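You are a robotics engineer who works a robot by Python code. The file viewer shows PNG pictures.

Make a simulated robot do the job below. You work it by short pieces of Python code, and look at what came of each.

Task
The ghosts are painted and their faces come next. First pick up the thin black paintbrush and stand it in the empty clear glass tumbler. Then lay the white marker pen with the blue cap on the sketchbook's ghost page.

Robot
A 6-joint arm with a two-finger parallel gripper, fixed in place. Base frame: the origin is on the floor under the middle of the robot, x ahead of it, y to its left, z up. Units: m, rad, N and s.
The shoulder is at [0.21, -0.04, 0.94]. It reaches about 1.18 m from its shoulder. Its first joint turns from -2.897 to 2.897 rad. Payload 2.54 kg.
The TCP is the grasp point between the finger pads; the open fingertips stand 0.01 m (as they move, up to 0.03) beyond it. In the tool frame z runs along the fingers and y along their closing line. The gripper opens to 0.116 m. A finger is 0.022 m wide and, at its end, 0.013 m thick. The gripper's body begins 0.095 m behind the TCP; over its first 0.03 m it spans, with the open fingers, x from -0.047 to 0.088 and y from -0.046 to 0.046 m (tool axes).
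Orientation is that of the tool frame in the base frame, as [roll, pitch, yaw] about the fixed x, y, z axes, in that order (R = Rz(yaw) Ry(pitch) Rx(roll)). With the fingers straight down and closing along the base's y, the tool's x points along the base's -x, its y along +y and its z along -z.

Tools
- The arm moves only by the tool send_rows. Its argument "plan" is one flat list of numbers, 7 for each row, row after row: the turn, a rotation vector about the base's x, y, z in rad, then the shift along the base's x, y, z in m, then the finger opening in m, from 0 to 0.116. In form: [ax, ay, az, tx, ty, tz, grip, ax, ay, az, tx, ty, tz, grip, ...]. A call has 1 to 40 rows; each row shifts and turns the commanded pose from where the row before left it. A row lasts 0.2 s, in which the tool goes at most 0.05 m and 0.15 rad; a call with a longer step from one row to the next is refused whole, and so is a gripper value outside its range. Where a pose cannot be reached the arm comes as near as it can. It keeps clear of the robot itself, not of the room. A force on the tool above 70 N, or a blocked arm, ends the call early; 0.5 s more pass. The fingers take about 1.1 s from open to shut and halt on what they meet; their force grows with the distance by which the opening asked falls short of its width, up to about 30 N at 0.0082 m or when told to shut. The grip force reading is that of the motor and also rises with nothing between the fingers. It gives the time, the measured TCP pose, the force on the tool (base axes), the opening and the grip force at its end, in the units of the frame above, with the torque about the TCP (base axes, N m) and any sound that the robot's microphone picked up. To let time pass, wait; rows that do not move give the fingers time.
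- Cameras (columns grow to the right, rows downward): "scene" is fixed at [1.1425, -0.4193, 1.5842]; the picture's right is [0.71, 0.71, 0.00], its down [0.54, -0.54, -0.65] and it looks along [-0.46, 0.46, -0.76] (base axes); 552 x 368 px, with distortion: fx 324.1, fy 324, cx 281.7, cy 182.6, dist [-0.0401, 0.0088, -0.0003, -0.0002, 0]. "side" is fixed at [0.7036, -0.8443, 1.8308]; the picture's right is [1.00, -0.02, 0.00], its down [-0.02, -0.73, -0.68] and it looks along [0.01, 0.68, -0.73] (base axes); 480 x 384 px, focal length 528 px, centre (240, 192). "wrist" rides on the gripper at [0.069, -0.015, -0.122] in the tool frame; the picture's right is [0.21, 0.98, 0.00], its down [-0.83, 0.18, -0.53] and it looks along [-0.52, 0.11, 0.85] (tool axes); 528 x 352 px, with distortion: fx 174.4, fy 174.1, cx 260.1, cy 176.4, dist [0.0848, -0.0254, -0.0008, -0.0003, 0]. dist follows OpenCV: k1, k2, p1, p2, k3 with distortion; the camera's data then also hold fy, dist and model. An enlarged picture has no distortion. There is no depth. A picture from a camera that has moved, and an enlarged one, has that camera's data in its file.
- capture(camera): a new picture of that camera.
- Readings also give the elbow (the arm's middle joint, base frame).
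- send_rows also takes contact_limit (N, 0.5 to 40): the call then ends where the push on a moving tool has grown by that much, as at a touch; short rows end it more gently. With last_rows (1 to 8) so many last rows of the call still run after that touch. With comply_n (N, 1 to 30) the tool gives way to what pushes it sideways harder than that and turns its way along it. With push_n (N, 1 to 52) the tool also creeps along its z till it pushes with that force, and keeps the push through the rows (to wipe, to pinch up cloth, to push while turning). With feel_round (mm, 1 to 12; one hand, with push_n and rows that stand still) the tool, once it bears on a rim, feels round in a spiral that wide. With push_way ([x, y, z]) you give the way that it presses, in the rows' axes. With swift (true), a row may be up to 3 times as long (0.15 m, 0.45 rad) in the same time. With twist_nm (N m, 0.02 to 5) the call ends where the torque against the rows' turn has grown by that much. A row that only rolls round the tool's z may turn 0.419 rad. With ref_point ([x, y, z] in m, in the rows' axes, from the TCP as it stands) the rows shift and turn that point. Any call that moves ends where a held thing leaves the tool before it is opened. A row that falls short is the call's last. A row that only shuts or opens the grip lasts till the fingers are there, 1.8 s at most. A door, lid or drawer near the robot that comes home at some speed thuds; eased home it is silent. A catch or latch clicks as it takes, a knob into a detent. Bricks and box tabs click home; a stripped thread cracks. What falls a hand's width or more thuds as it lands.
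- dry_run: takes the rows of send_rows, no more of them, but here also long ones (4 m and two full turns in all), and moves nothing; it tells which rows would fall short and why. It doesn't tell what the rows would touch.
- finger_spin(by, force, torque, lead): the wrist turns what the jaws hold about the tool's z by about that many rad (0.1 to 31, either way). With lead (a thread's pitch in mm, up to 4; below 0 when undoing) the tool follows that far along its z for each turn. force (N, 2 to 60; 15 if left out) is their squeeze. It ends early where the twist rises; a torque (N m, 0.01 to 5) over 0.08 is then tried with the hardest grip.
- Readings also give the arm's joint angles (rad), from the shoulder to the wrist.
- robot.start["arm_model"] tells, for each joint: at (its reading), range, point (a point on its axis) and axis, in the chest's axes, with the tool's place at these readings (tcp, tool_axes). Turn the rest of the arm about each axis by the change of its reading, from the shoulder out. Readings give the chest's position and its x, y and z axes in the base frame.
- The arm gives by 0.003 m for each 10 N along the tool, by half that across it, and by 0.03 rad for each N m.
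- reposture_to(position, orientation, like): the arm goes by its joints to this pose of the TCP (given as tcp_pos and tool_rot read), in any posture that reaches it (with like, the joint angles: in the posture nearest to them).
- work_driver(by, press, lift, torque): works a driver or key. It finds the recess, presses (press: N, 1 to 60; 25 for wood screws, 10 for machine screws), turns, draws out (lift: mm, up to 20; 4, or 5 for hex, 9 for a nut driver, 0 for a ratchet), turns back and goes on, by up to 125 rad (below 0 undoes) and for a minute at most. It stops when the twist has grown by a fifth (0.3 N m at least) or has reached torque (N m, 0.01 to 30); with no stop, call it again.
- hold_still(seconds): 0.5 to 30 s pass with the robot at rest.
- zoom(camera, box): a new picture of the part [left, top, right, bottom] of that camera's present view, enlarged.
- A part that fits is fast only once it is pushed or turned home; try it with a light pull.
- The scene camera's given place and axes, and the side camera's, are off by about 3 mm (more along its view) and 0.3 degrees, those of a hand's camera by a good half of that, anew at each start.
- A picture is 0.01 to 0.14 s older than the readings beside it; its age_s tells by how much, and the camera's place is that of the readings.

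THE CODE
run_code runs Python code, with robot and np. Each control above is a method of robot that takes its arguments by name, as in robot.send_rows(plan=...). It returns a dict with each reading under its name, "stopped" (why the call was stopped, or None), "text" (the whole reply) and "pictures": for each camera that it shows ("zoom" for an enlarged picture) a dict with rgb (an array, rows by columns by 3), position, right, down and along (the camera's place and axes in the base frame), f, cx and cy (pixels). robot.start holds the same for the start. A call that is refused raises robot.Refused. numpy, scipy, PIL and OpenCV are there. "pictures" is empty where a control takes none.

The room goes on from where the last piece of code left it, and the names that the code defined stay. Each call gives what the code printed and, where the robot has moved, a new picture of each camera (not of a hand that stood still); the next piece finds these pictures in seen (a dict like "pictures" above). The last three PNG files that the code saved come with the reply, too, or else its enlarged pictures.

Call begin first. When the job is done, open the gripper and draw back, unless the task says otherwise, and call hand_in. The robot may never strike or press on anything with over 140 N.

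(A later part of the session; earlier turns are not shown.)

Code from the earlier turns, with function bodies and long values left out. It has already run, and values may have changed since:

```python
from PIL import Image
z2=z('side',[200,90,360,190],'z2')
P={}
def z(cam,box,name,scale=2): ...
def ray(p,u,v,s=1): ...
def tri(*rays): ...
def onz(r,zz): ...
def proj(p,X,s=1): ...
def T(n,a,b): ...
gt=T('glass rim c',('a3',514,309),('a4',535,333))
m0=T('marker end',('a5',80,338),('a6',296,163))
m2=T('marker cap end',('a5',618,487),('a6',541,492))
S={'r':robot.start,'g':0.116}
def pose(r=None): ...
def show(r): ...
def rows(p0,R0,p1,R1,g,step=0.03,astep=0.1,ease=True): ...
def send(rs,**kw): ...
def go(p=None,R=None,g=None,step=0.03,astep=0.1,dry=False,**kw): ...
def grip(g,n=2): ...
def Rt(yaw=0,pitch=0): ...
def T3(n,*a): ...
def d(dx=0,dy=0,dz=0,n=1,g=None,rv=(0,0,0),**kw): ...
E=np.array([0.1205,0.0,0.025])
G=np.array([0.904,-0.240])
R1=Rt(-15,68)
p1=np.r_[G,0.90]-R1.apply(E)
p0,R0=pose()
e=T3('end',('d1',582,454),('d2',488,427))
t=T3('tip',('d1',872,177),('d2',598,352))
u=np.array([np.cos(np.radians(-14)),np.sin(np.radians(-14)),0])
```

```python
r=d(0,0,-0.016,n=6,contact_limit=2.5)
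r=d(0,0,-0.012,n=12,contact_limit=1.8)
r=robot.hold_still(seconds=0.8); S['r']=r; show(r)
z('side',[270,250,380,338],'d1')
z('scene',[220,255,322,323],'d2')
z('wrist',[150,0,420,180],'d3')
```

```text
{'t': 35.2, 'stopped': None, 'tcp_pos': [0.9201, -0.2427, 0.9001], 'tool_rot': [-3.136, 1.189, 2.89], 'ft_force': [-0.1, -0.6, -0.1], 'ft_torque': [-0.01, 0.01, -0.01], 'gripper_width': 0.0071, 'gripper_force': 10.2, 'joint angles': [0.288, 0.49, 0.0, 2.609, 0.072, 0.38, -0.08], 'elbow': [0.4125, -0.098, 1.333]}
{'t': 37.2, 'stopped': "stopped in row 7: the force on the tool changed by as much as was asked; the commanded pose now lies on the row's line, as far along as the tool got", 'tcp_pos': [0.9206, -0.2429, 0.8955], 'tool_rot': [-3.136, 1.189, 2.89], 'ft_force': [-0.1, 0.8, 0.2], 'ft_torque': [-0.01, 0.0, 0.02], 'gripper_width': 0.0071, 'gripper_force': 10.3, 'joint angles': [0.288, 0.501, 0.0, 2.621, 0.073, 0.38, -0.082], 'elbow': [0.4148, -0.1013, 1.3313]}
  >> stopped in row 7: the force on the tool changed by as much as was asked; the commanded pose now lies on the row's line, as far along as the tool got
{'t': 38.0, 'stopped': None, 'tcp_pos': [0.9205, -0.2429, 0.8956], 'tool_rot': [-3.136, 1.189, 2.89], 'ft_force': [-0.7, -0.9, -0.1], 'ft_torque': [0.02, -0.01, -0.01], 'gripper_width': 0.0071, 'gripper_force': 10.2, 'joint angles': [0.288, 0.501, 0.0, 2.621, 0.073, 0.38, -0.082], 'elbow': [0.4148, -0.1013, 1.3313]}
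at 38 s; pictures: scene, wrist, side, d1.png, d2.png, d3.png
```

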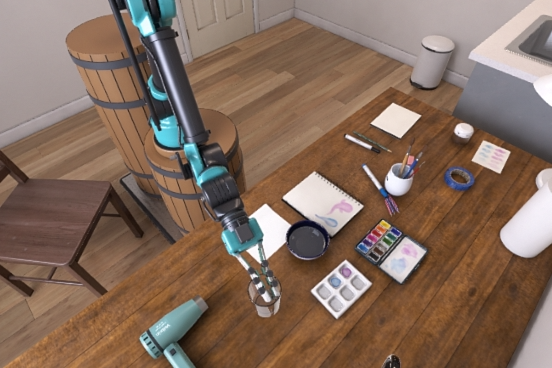

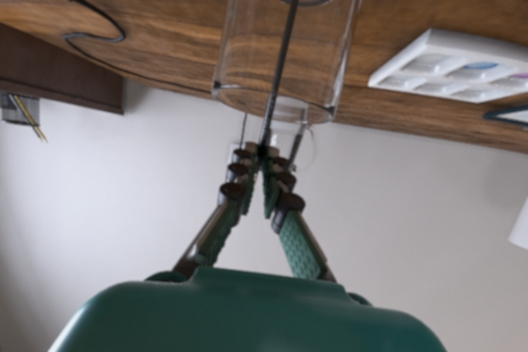

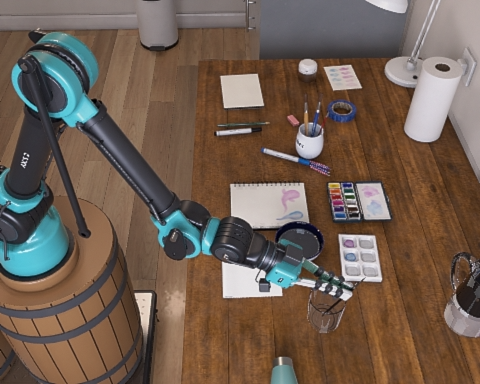

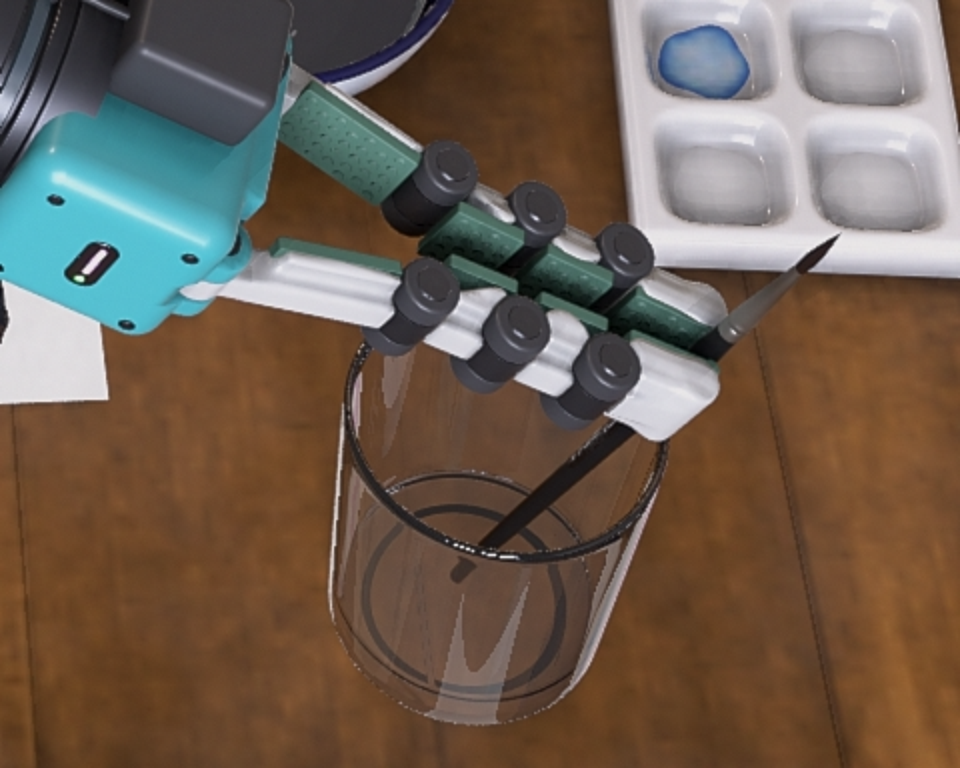

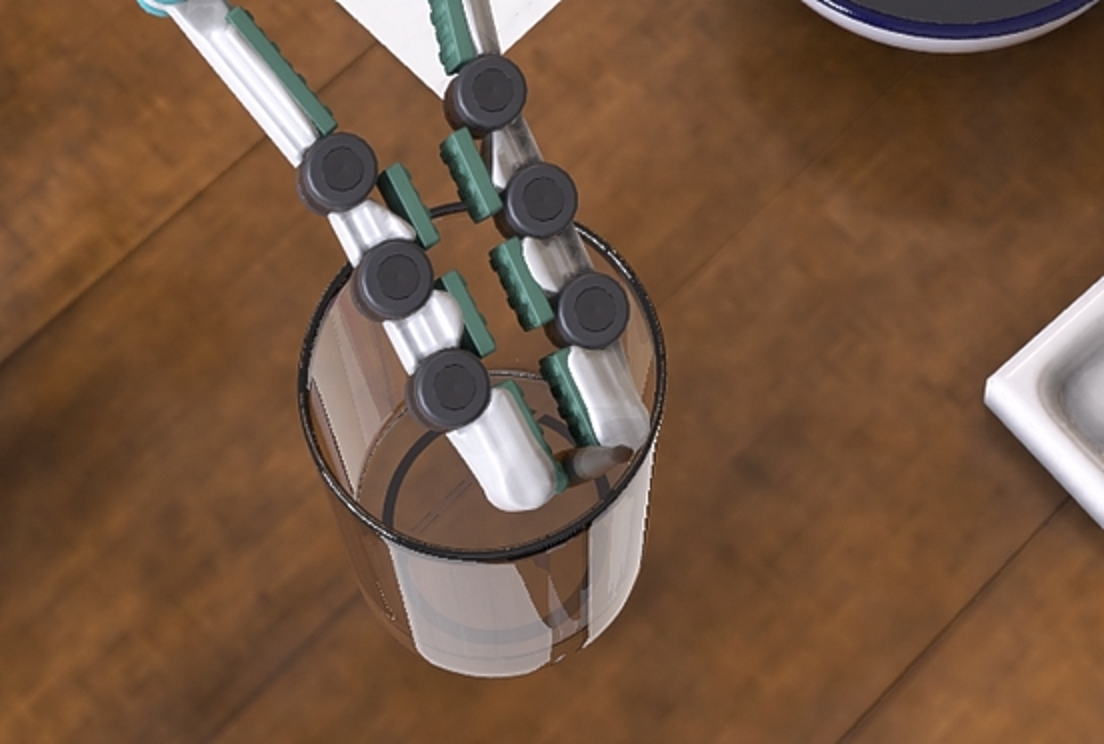

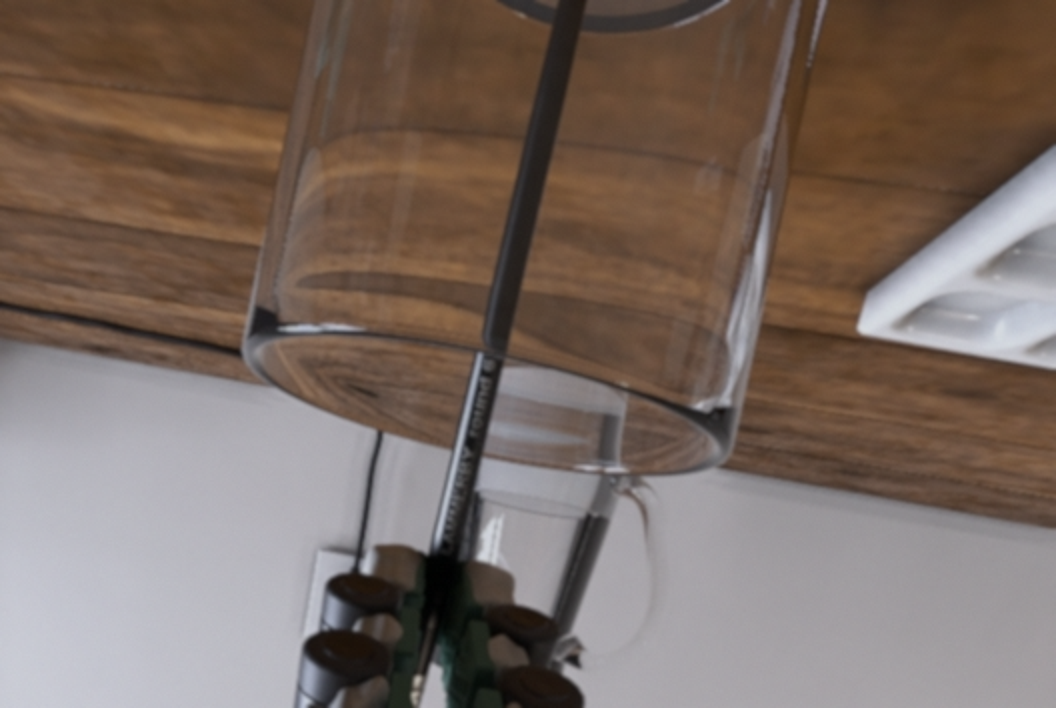

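```python
r=d(0,0,-0.003,n=6,contact_limit=2.2)
r=robot.hold_still(seconds=0.8); S['r']=r; show(r)
z('side',[270,250,380,338],'d1')
z('wrist',[150,0,420,180],'d3')
```

```text
{'t': 39.3, 'stopped': "stopped in row 4: the force on the tool changed by as much as was asked; the commanded pose now lies on the row's line, as far along as the tool got", 'tcp_pos': [0.9205, -0.2424, 0.8954], 'tool_rot': [-3.136, 1.189, 2.89], 'ft_force': [-0.1, 0.3, 0.6], 'ft_torque': [-0.01, -0.01, 0.01], 'gripper_width': 0.0071, 'gripper_force': 10.5, 'joint angles': [0.288, 0.501, 0.0, 2.621, 0.072, 0.38, -0.079], 'elbow': [0.4148, -0.1013, 1.3313]}
  >> stopped in row 4: the force on the tool changed by as much as was asked; the commanded pose now lies on the row's line, as far along as the tool got
{'t': 40.1, 'stopped': None, 'tcp_pos': [0.9205, -0.2424, 0.8955], 'tool_rot': [-3.136, 1.189, 2.89], 'ft_force': [0.1, -0.4, -0.5], 'ft_torque': [0.01, -0.01, -0.01], 'gripper_width': 0.0071, 'gripper_force': 10.3, 'joint angles': [0.288, 0.501, 0.0, 2.621, 0.072, 0.38, -0.079], 'elbow': [0.4148, -0.1013, 1.3313]}
at 40 s; pictures: scene, wrist, side, d1.png, d3.png
```

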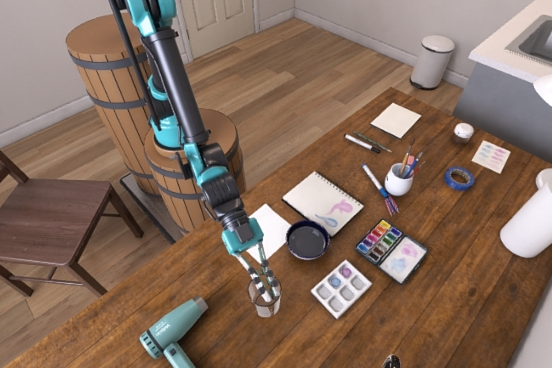

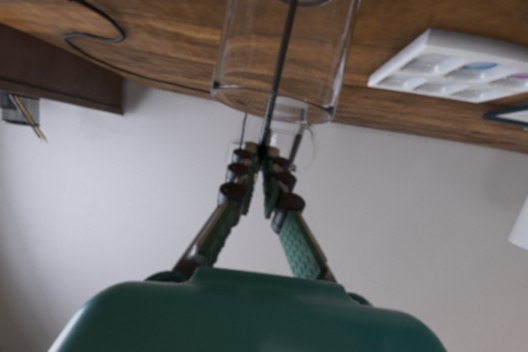

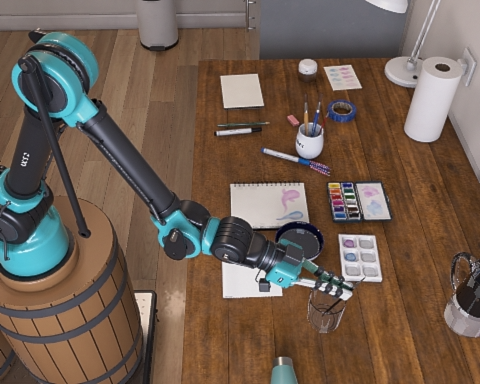

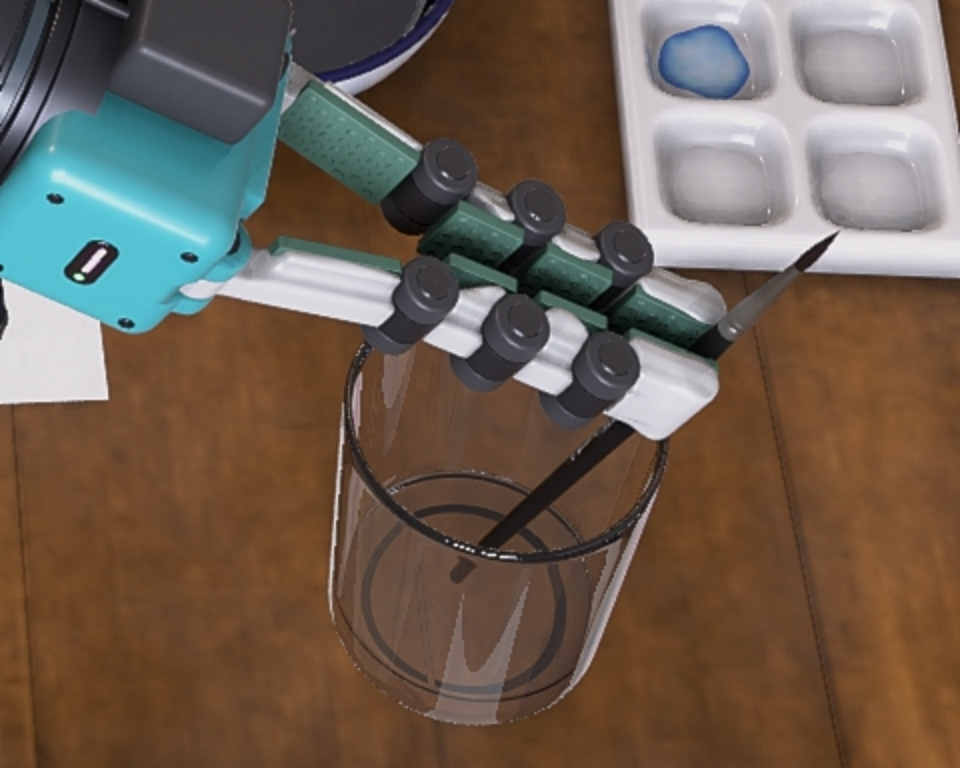

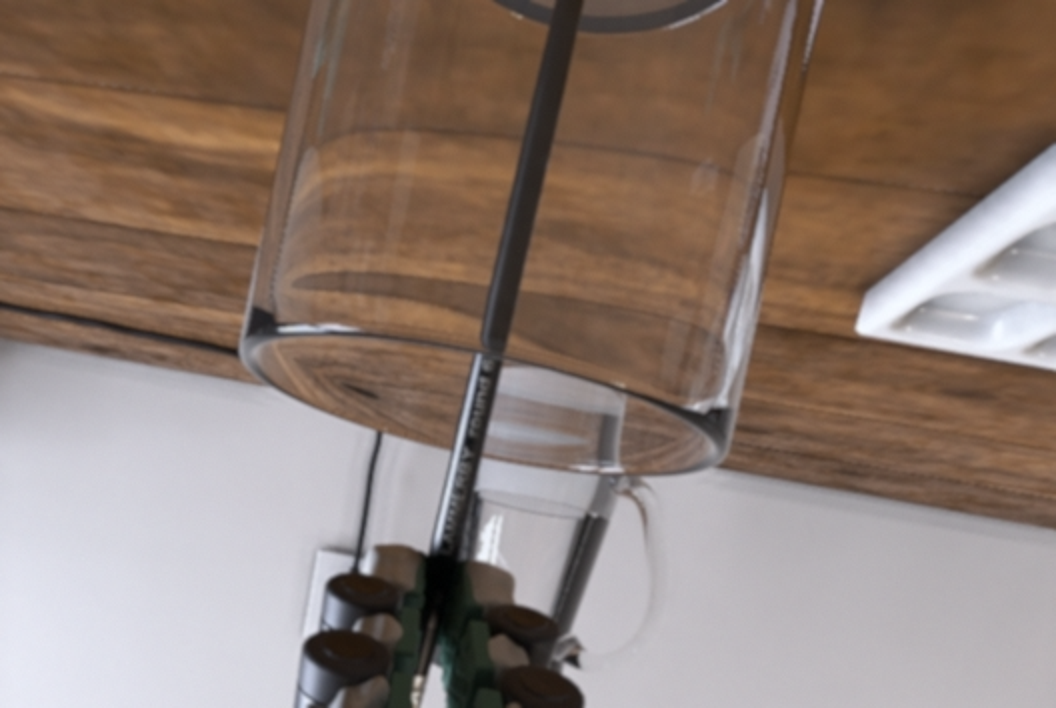

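```python
r=d(0.0045*u[0],0.0045*u[1],0.001,n=3)
r=d(0,0,-0.002,n=4,contact_limit=2.0)
r=send([[0,0,0,0,0,0,g] for g in (0.011,0.016,0.028)])
r=robot.hold_still(seconds=1.5); S['r']=r; show(r)
z('side',[270,250,380,338],'d1')
z('scene',[220,255,322,323],'d2')
```

```text
{'t': 40.8, 'stopped': None, 'tcp_pos': [0.9244, -0.2441, 0.8972], 'tool_rot': [-3.136, 1.189, 2.89], 'ft_force': [-0.6, -0.8, -0.5], 'ft_torque': [0.05, 0.01, 0.0], 'gripper_width': 0.0071, 'gripper_force': 10.1, 'joint angles': [0.288, 0.504, 0.0, 2.613, 0.072, 0.38, -0.08], 'elbow': [0.4189, -0.1, 1.3271]}
{'t': 42.2, 'stopped': "stopped in row 4: the force on the tool changed by as much as was asked; the commanded pose now lies on the row's line, as far along as the tool got", 'tcp_pos': [0.9235, -0.2446, 0.8959], 'tool_rot': [-3.136, 1.189, 2.89], 'ft_force': [0.6, 0.0, 2.0], 'ft_torque': [-0.01, -0.06, -0.01], 'gripper_width': 0.0071, 'gripper_force': 9.9, 'joint angles': [0.288, 0.508, 0.0, 2.618, 0.072, 0.38, -0.08], 'elbow': [0.4163, -0.1013, 1.3309]}
  >> stopped in row 4: the force on the tool changed by as much as was asked; the commanded pose now lies on the row's line, as far along as the tool got
{'t': 43.8, 'stopped': None, 'tcp_pos': [0.9234, -0.2446, 0.8959], 'tool_rot': [-3.138, 1.188, 2.887], 'ft_force': [0.7, -0.1, 0.7], 'ft_torque': [0.02, 0.01, -0.01], 'gripper_width': 0.0275, 'gripper_force': 0.0, 'joint angles': [0.288, 0.506, 0.0, 2.615, 0.073, 0.384, -0.08], 'elbow': [0.417, -0.1041, 1.3295]}
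{'t': 45.3, 'stopped': None, 'tcp_pos': [0.9234, -0.2446, 0.8959], 'tool_rot': [-3.138, 1.188, 2.887], 'ft_force': [0.3, 0.5, -0.5], 'ft_torque': [0.01, -0.01, -0.01], 'gripper_width': 0.0281, 'gripper_force': 0.1, 'joint angles': [0.288, 0.506, 0.0, 2.615, 0.073, 0.382, -0.08], 'elbow': [0.417, -0.1041, 1.3295]}
at 45 s; pictures: scene, wrist, side, d1.png, d2.png
```

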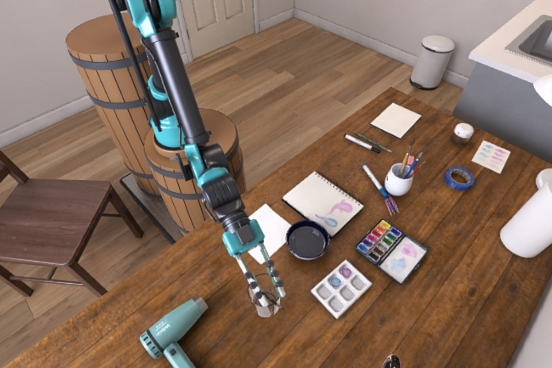

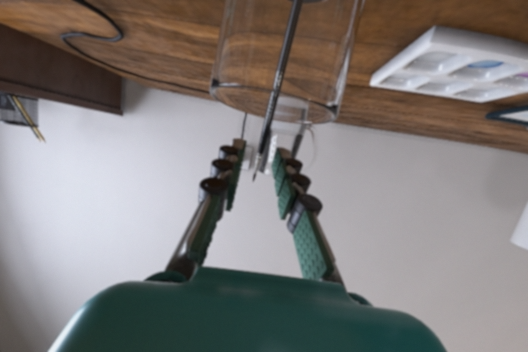

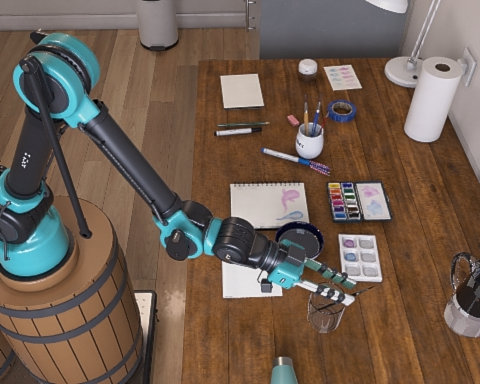

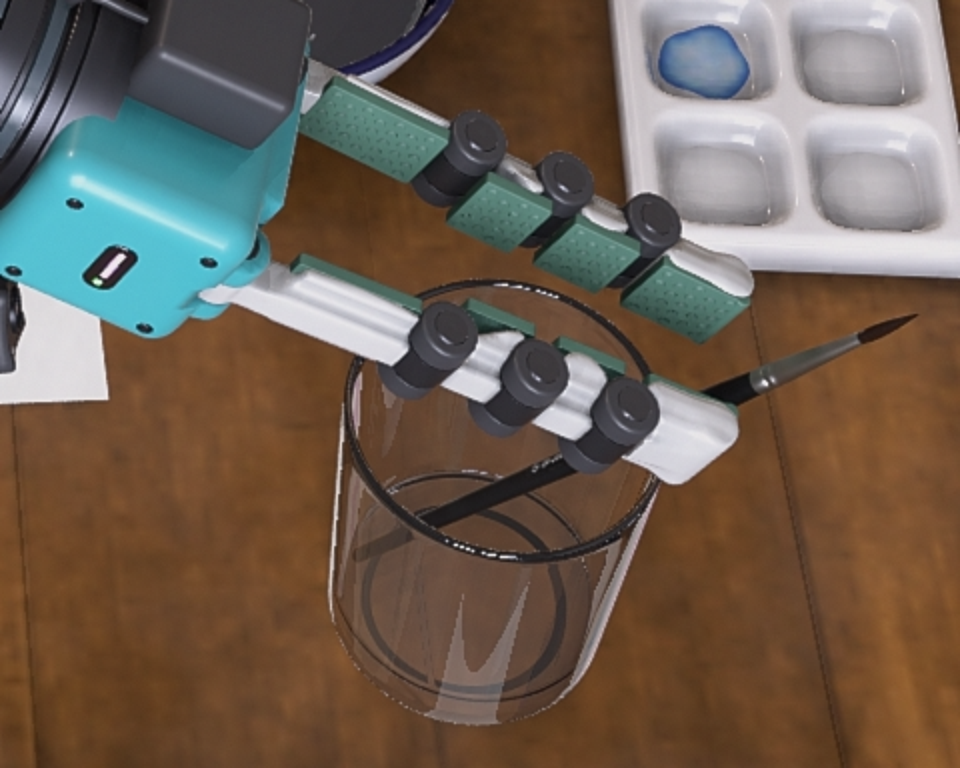

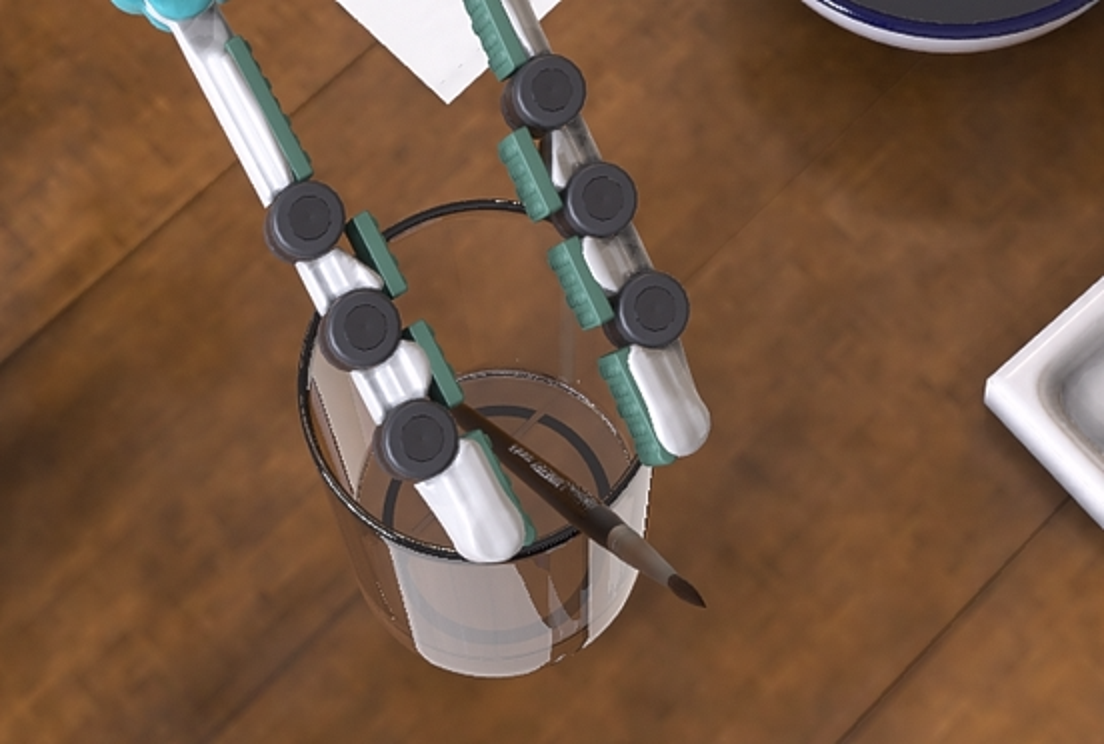

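```python
r=d(-0.035*u[0],-0.035*u[1],0.035,n=5)
r=d(-0.03*u[0],-0.03*u[1],0.09,n=6)
r=go([0.80,0.0,1.06],Rt(0,0),step=0.025,astep=0.08)
z('side',[290,265,390,345],'d1')
z('scene',[220,262,322,330],'d2')
```

```text
{'t': 46.8, 'stopped': None, 'tcp_pos': [0.8883, -0.2357, 0.9304], 'tool_rot': [-3.138, 1.186, 2.887], 'ft_force': [0.5, -0.5, -0.1], 'ft_torque': [-0.02, -0.03, 0.02], 'gripper_width': 0.0281, 'gripper_force': 0.1, 'joint angles': [0.291, 0.377, 0.0, 2.566, 0.084, 0.384, -0.091], 'elbow': [0.365, -0.087, 1.3566]}
{'t': 48.3, 'stopped': None, 'tcp_pos': [0.8606, -0.2286, 1.0208], 'tool_rot': [-3.138, 1.185, 2.887], 'ft_force': [-0.2, -0.3, 0.2], 'ft_torque': [0.02, 0.0, -0.01], 'gripper_width': 0.0281, 'gripper_force': 0.0, 'joint angles': [0.293, 0.131, 0.0, 2.314, 0.087, 0.386, -0.096], 'elbow': [0.2676, -0.0563, 1.3798]}
{'t': 52.2, 'stopped': None, 'tcp_pos': [0.801, -0.0002, 1.059], 'tool_rot': [-3.141, 0.004, -3.136], 'ft_force': [-0.8, -1.2, -0.4], 'ft_torque': [-0.01, -0.02, 0.01], 'gripper_width': 0.0281, 'gripper_force': 0.1, 'joint angles': [-0.07, 0.227, 0.0, 1.744, -0.002, 1.564, 0.063], 'elbow': [0.3087, -0.0313, 1.3722]}
at 52 s; pictures: scene, wrist, side, d1.png, d2.png
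```

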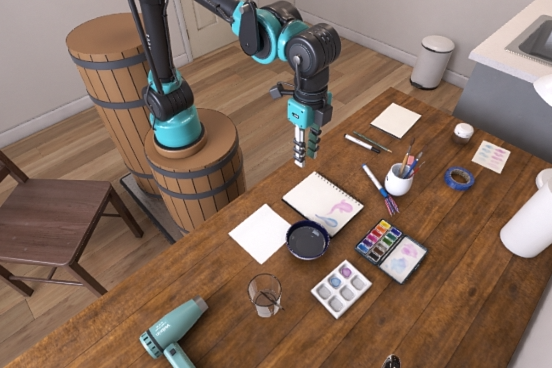

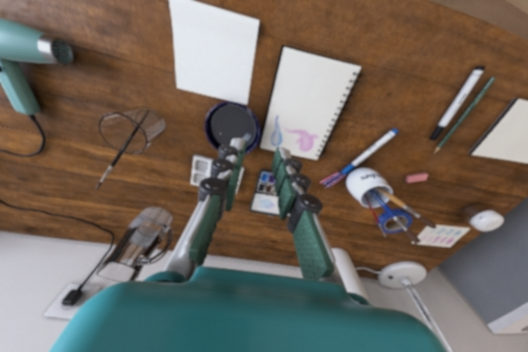

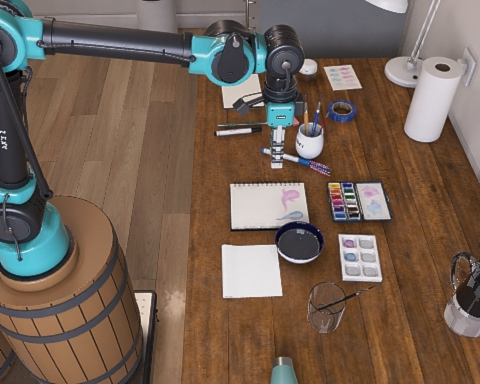

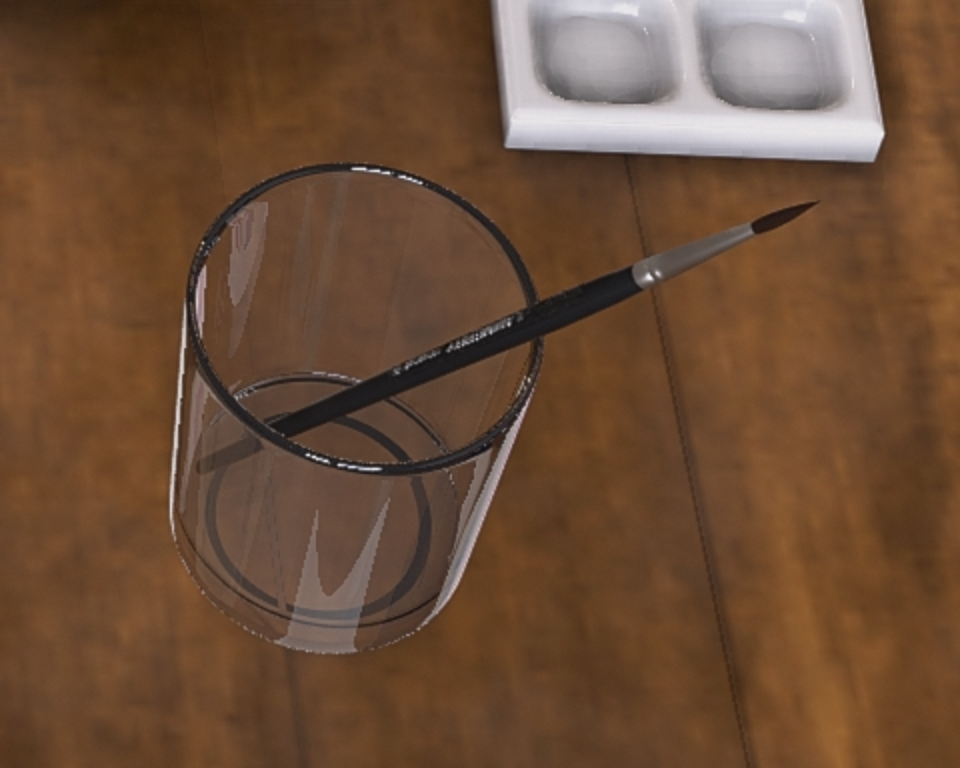

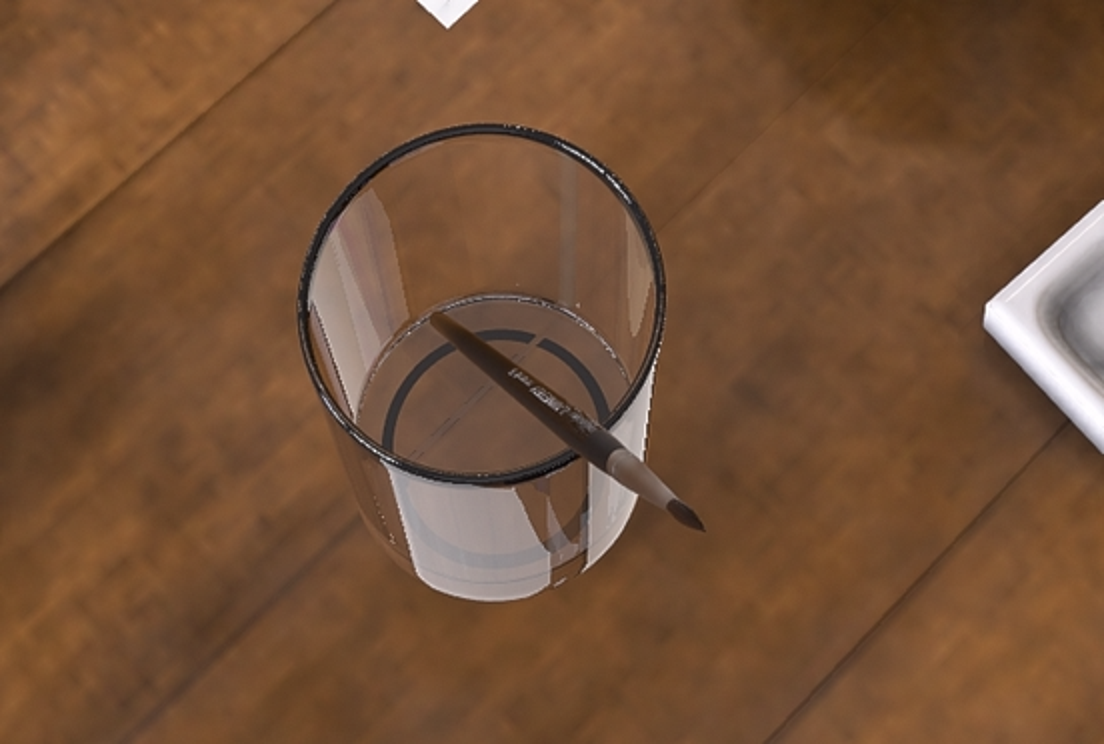

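```python
e=T3('end',('d1',198,467),('d2',434,317)); t=T3('tip',('d1',820,201),('d2',705,531)); print(np.degrees(np.arccos((t-e)[2]/np.linalg.norm(t-e))))
z('scene',[350,130,455,200],'e1')
r=go([0.835,0.308,1.04],Rt(-24.3,0),0.028,step=0.03)
z('wrist',[130,40,430,240],'e2')
Image.fromarray(z2['rgb']).resize((960,768),Image.BICUBIC).save('z2b.png'); P['z2']=z2
```

```text
end [ 0.8745 -0.2312  0.7759] [0.0023 0.0023]
tip [ 0.989  -0.2569  0.9232] [0.0016 0.0016]
38.5435676837076
{'t': 55.5, 'stopped': None, 'tcp_pos': [0.8332, 0.3082, 1.0415], 'tool_rot': [-3.132, 0.001, 2.712], 'ft_force': [0.1, 0.8, -0.4], 'ft_torque': [0.06, 0.0, 0.0], 'gripper_width': 0.0281, 'gripper_force': 0.1, 'joint angles': [-0.511, 0.52, 0.0, 1.669, -0.007, 1.574, 0.939], 'elbow': [0.404, 0.0658, 1.325]}
at 56 s; pictures: scene, wrist, side, e1.png, e2.png, z2b.png
```

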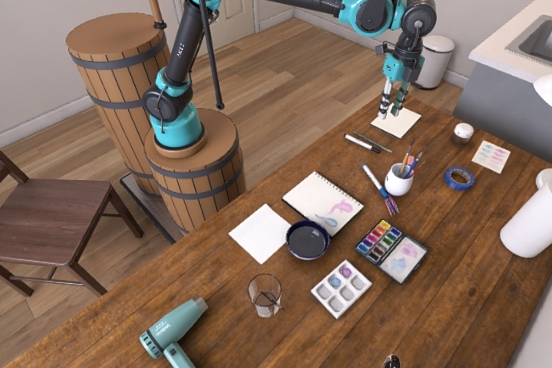

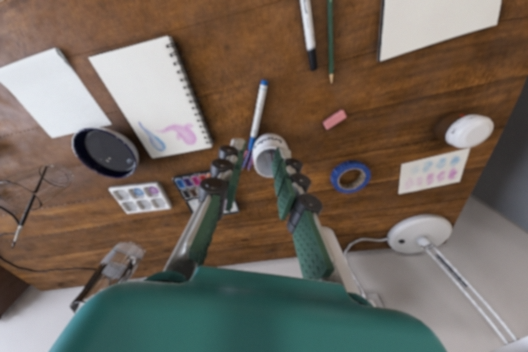

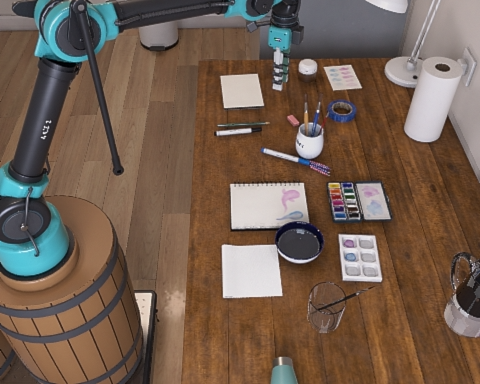

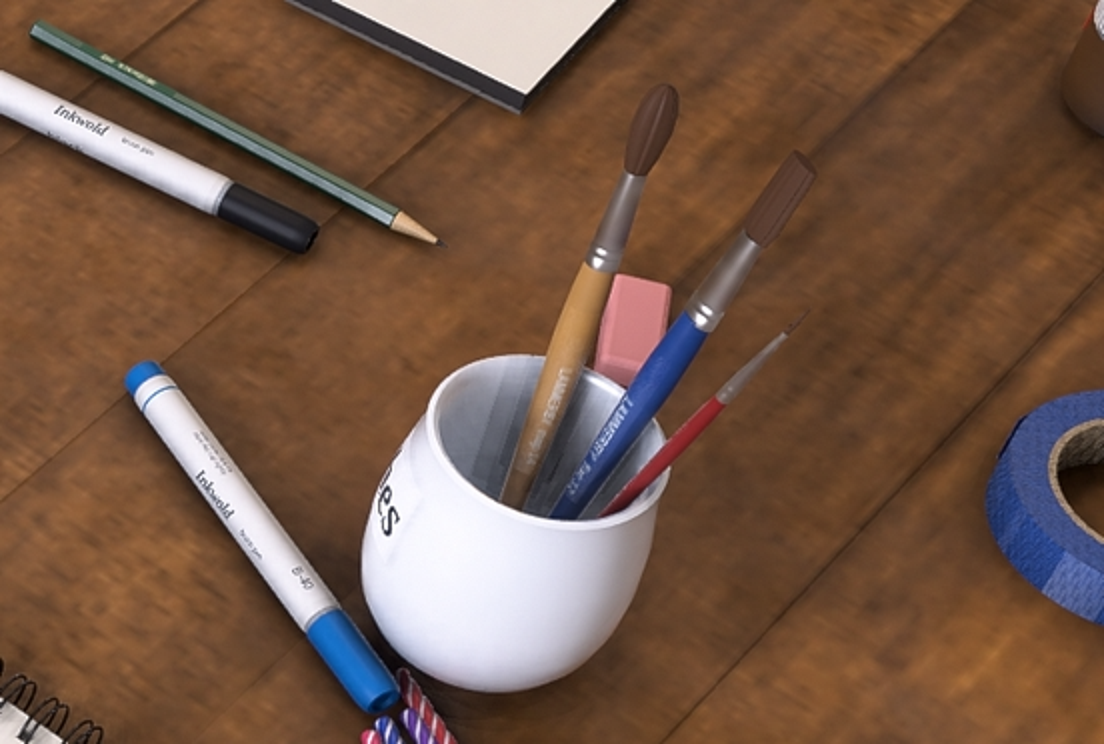

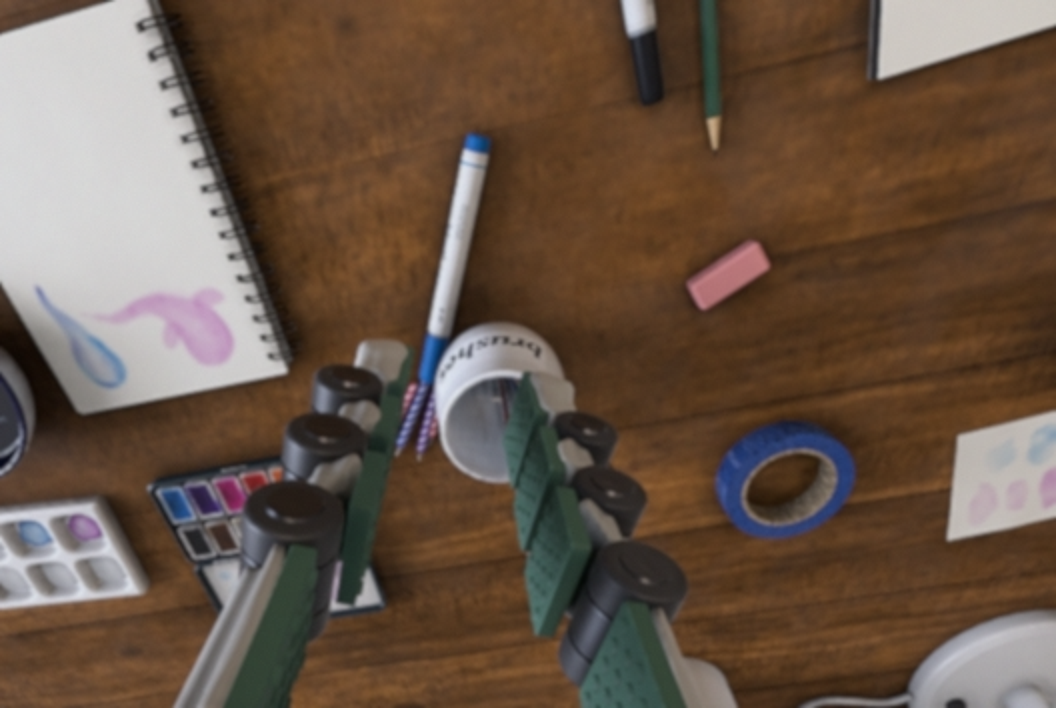

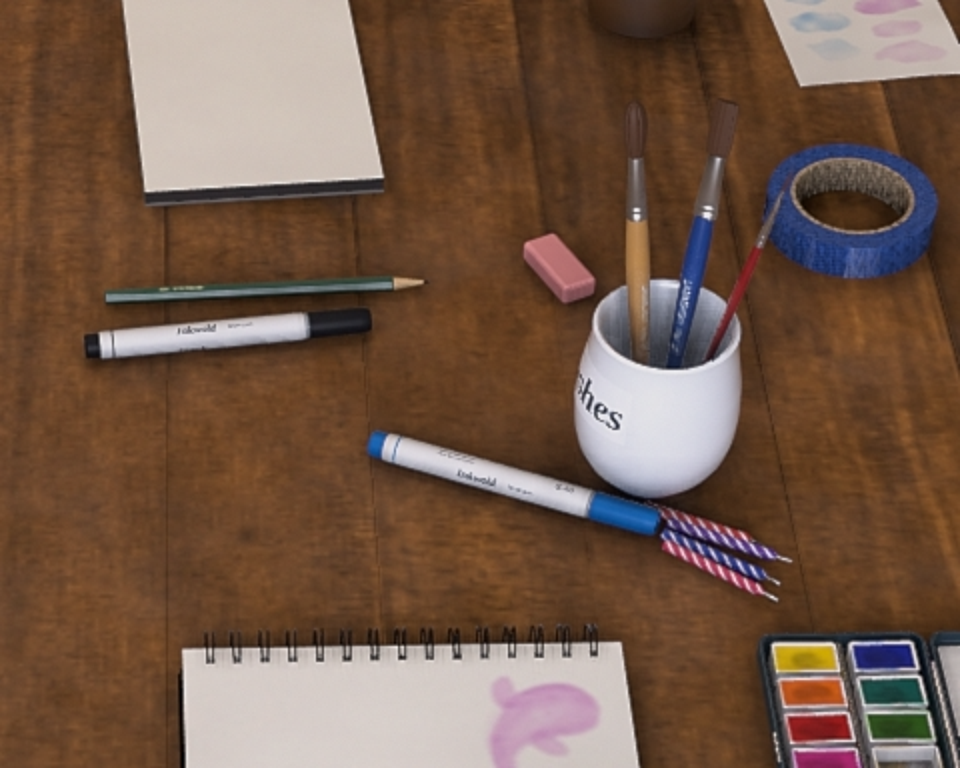

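```python
a=(m2-m0); a[2]=0; a/=np.linalg.norm(a); n=np.array([-a[1],a[0],0])
print(np.degrees(np.arctan2(a[1],a[0])))
mw0=onz(ray('e2',478,137,2),0.7685); mw1=onz(ray('e2',437,336,2),0.7685); print(mw0,mw1)
gp=m0+a*0.055; print(gp)
for nm,q1,q2 in [('tan tip',(636,102),(667,86)),('tan ferr',(637,219),(601,266)),('blue tip',(728,102),(805,160)),('cup',(667,325),(549,438))]:
    X=T3(nm,('z2',)+q1,('e1',)+q2); print('   ',(X-gp)@a,(X-gp)@n)
```

```text
-24.305243661681295
[0.7927 0.3243 0.7685] [0.8982 0.2761 0.7685]
[0.8437 0.3052 0.7684]
tan tip [0.9114 0.3544 0.9539] [0.0019 0.0019]
    0.0414643789335518 0.07273833270034882
tan ferr [0.9164 0.3454 0.8928] [0.002 0.002]
    0.04970654662636604 0.06658812394147423
blue tip [0.954  0.3542 0.9536] [0.0021 0.0021]
    0.08038831293475539 0.09005707934519437
cup [0.9309 0.3144 0.8534] [0.002 0.002]
    0.07572781491002475 0.04423638623031994
at 56 s; pictures: none, as the robot has not moved
```

```python
gp2=mw0+a*0.055
r=go([gp2[0],gp2[1],0.97],Rt(-24.3,0),0.028,step=0.02)
r=go([gp2[0],gp2[1],0.82],Rt(-24.3,0),0.028,step=0.01,contact_limit=4)
z('wrist',[180,70,340,190],'f3')
z('side',[245,90,345,180],'f1')
z('scene',[330,130,435,210],'f2')
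```

```text
{'t': 56.8, 'stopped': None, 'tcp_pos': [0.8442, 0.3015, 0.9687], 'tool_rot': [3.138, -0.004, 2.724], 'ft_force': [0.0, -0.6, -1.1], 'ft_torque': [-0.02, -0.02, -0.01], 'gripper_width': 0.0281, 'gripper_force': 0.1, 'joint angles': [-0.492, 0.56, 0.0, 1.831, 0.005, 1.569, 0.911], 'elbow': [0.4154, 0.0725, 1.3182]}
{'t': 63.8, 'stopped': None, 'tcp_pos': [0.8414, 0.302, 0.8206], 'tool_rot': [-3.139, 0.003, 2.714], 'ft_force': [0.8, 0.0, -0.4], 'ft_torque': [0.02, -0.03, 0.01], 'gripper_width': 0.0281, 'gripper_force': 0.1, 'joint angles': [-0.497, 0.695, 0.0, 2.145, -0.003, 1.569, 0.925], 'elbow': [0.4572, 0.0954, 1.2808]}
at 64 s; pictures: scene, wrist, side, f3.png, f1.png, f2.png
```

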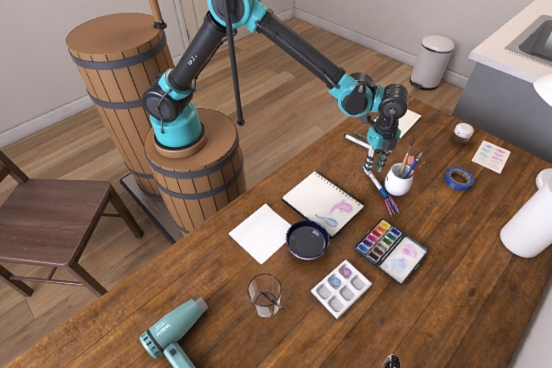

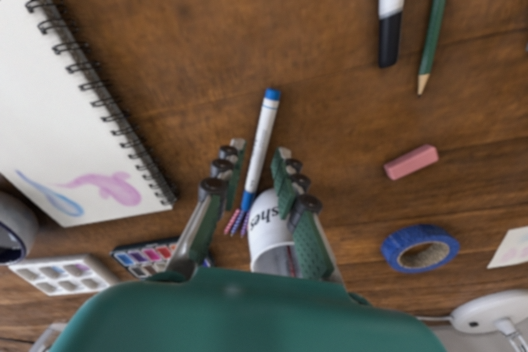

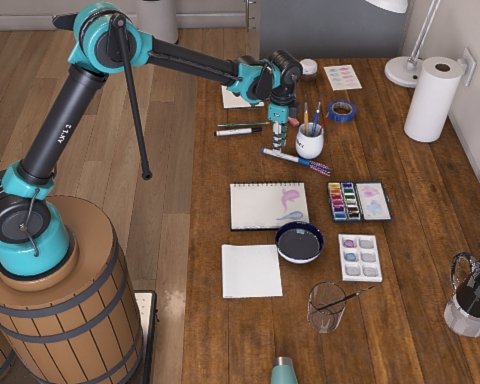

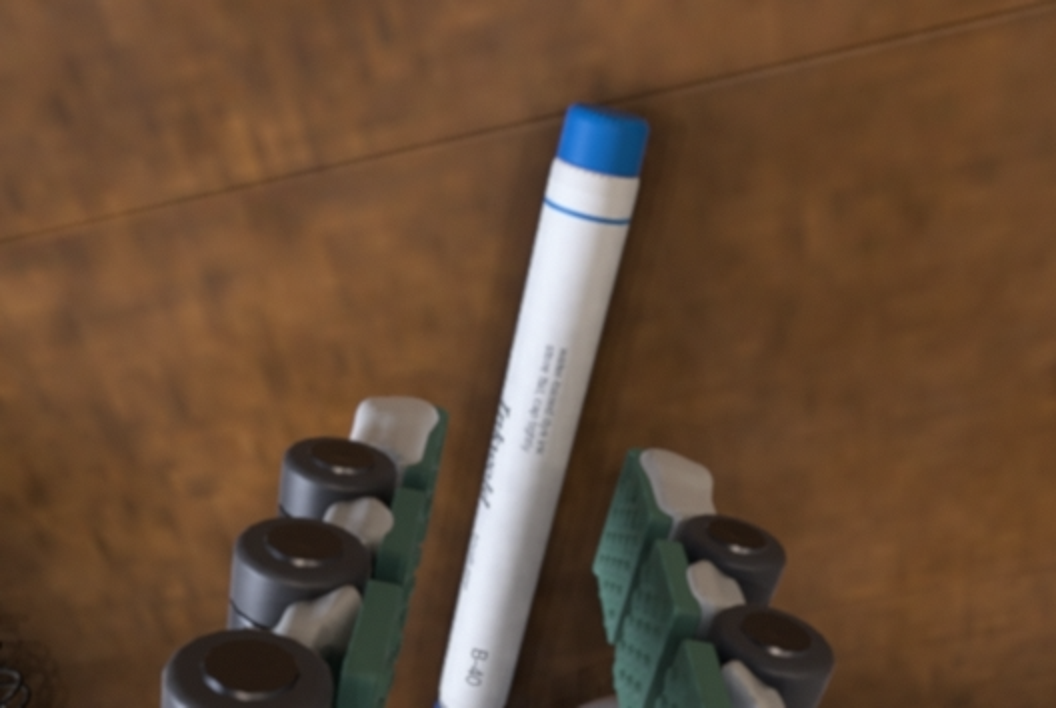

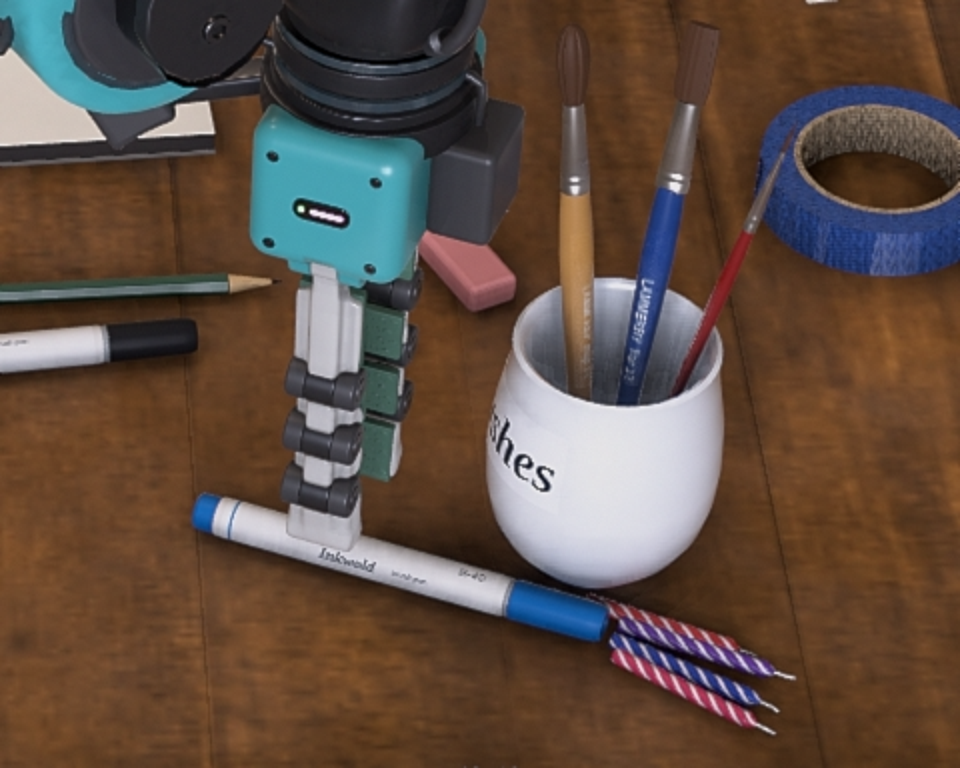

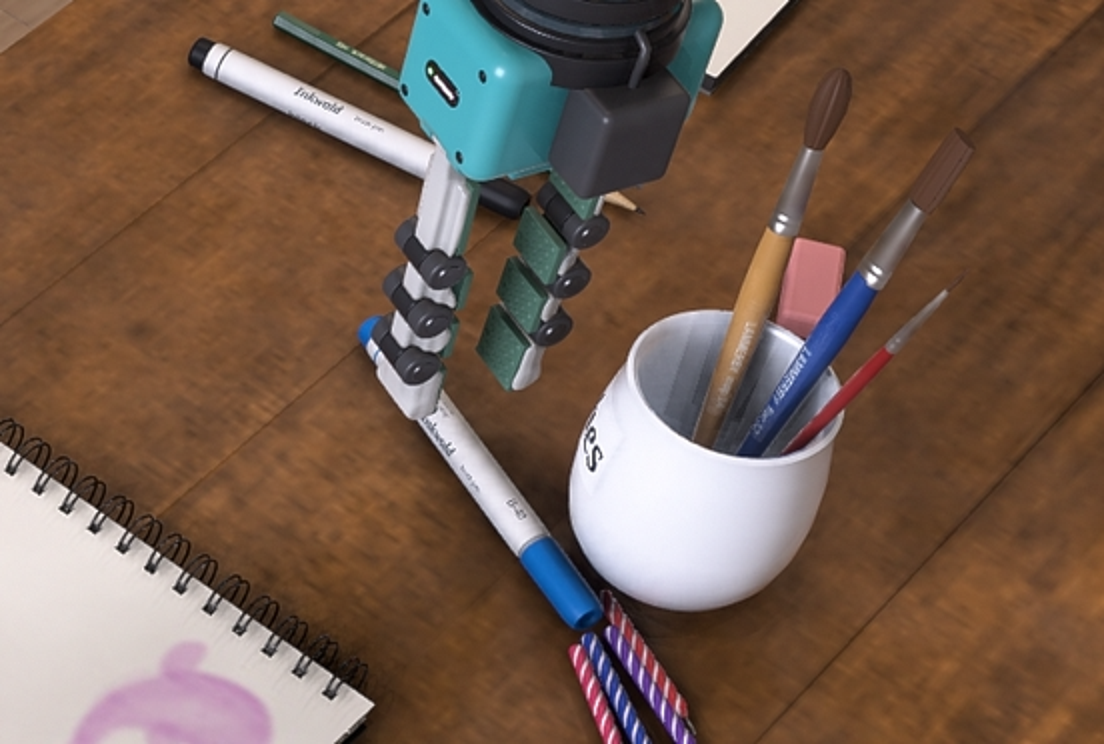

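```python
p0,R0=pose()
qs=[R0.inv().apply(onz(ray('f3',uu,vv,2),0.7685)-p0) for uu,vv in [(596,168),(531,450),(474,700)]]
print(np.array(qs))
fl=[R0.inv().apply(onz(ray('f3',uu,vv,2),p0[2]-0.026)-p0) for uu,vv in [(447,411),(629,450)]]; print(np.array(fl))
off=np.interp(0,[q[0] for q in qs[::-1]],[q[1] for q in qs[::-1]])-(fl[0][1]+fl[1][1])/2
print('off',off)
sh=R0.apply([-0.005,off,0])
r=d(sh[0],sh[1],-0.008,n=3)
r=d(0,0,-0.027,n=15,contact_limit=3)
z('wrist',[180,70,340,190],'f3')
z('scene',[330,130,435,210],'f2')
```

```text
[[ 0.0445  0.0006  0.052 ]
 [-0.0032  0.0008  0.0521]
 [-0.0597  0.0013  0.0523]]
[[ 0.0109 -0.0151  0.026 ]
 [ 0.0107  0.0129  0.0259]]
off 0.0019222417604005432
{'t': 64.8, 'stopped': None, 'tcp_pos': [0.847, 0.3007, 0.8119], 'tool_rot': [-3.139, 0.003, 2.714], 'ft_force': [0.9, 0.1, 0.2], 'ft_torque': [-0.02, -0.02, 0.01], 'gripper_width': 0.0281, 'gripper_force': 0.1, 'joint angles': [-0.492, 0.714, 0.0, 2.152, -0.003, 1.569, 0.922], 'elbow': [0.4667, 0.0971, 1.2762]}
{'t': 68.2, 'stopped': "stopped in row 15: the force on the tool changed by as much as was asked; the commanded pose now lies on the row's line, as far along as the tool got", 'tcp_pos': [0.8473, 0.3015, 0.7889], 'tool_rot': [-3.139, 0.003, 2.714], 'ft_force': [0.2, 0.1, -0.3], 'ft_torque': [0.03, 0.0, 0.02], 'gripper_width': 0.0281, 'gripper_force': 0.1, 'joint angles': [-0.492, 0.744, 0.0, 2.196, -0.003, 1.569, 0.92], 'elbow': [0.4743, 0.1004, 1.2688]}
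  >> stopped in row 15: the force on the tool changed by as much as was asked; the commanded pose now lies on the row's line, as far along as the tool got
at 68 s; pictures: scene, wrist, side, f3.png, f2.png
```

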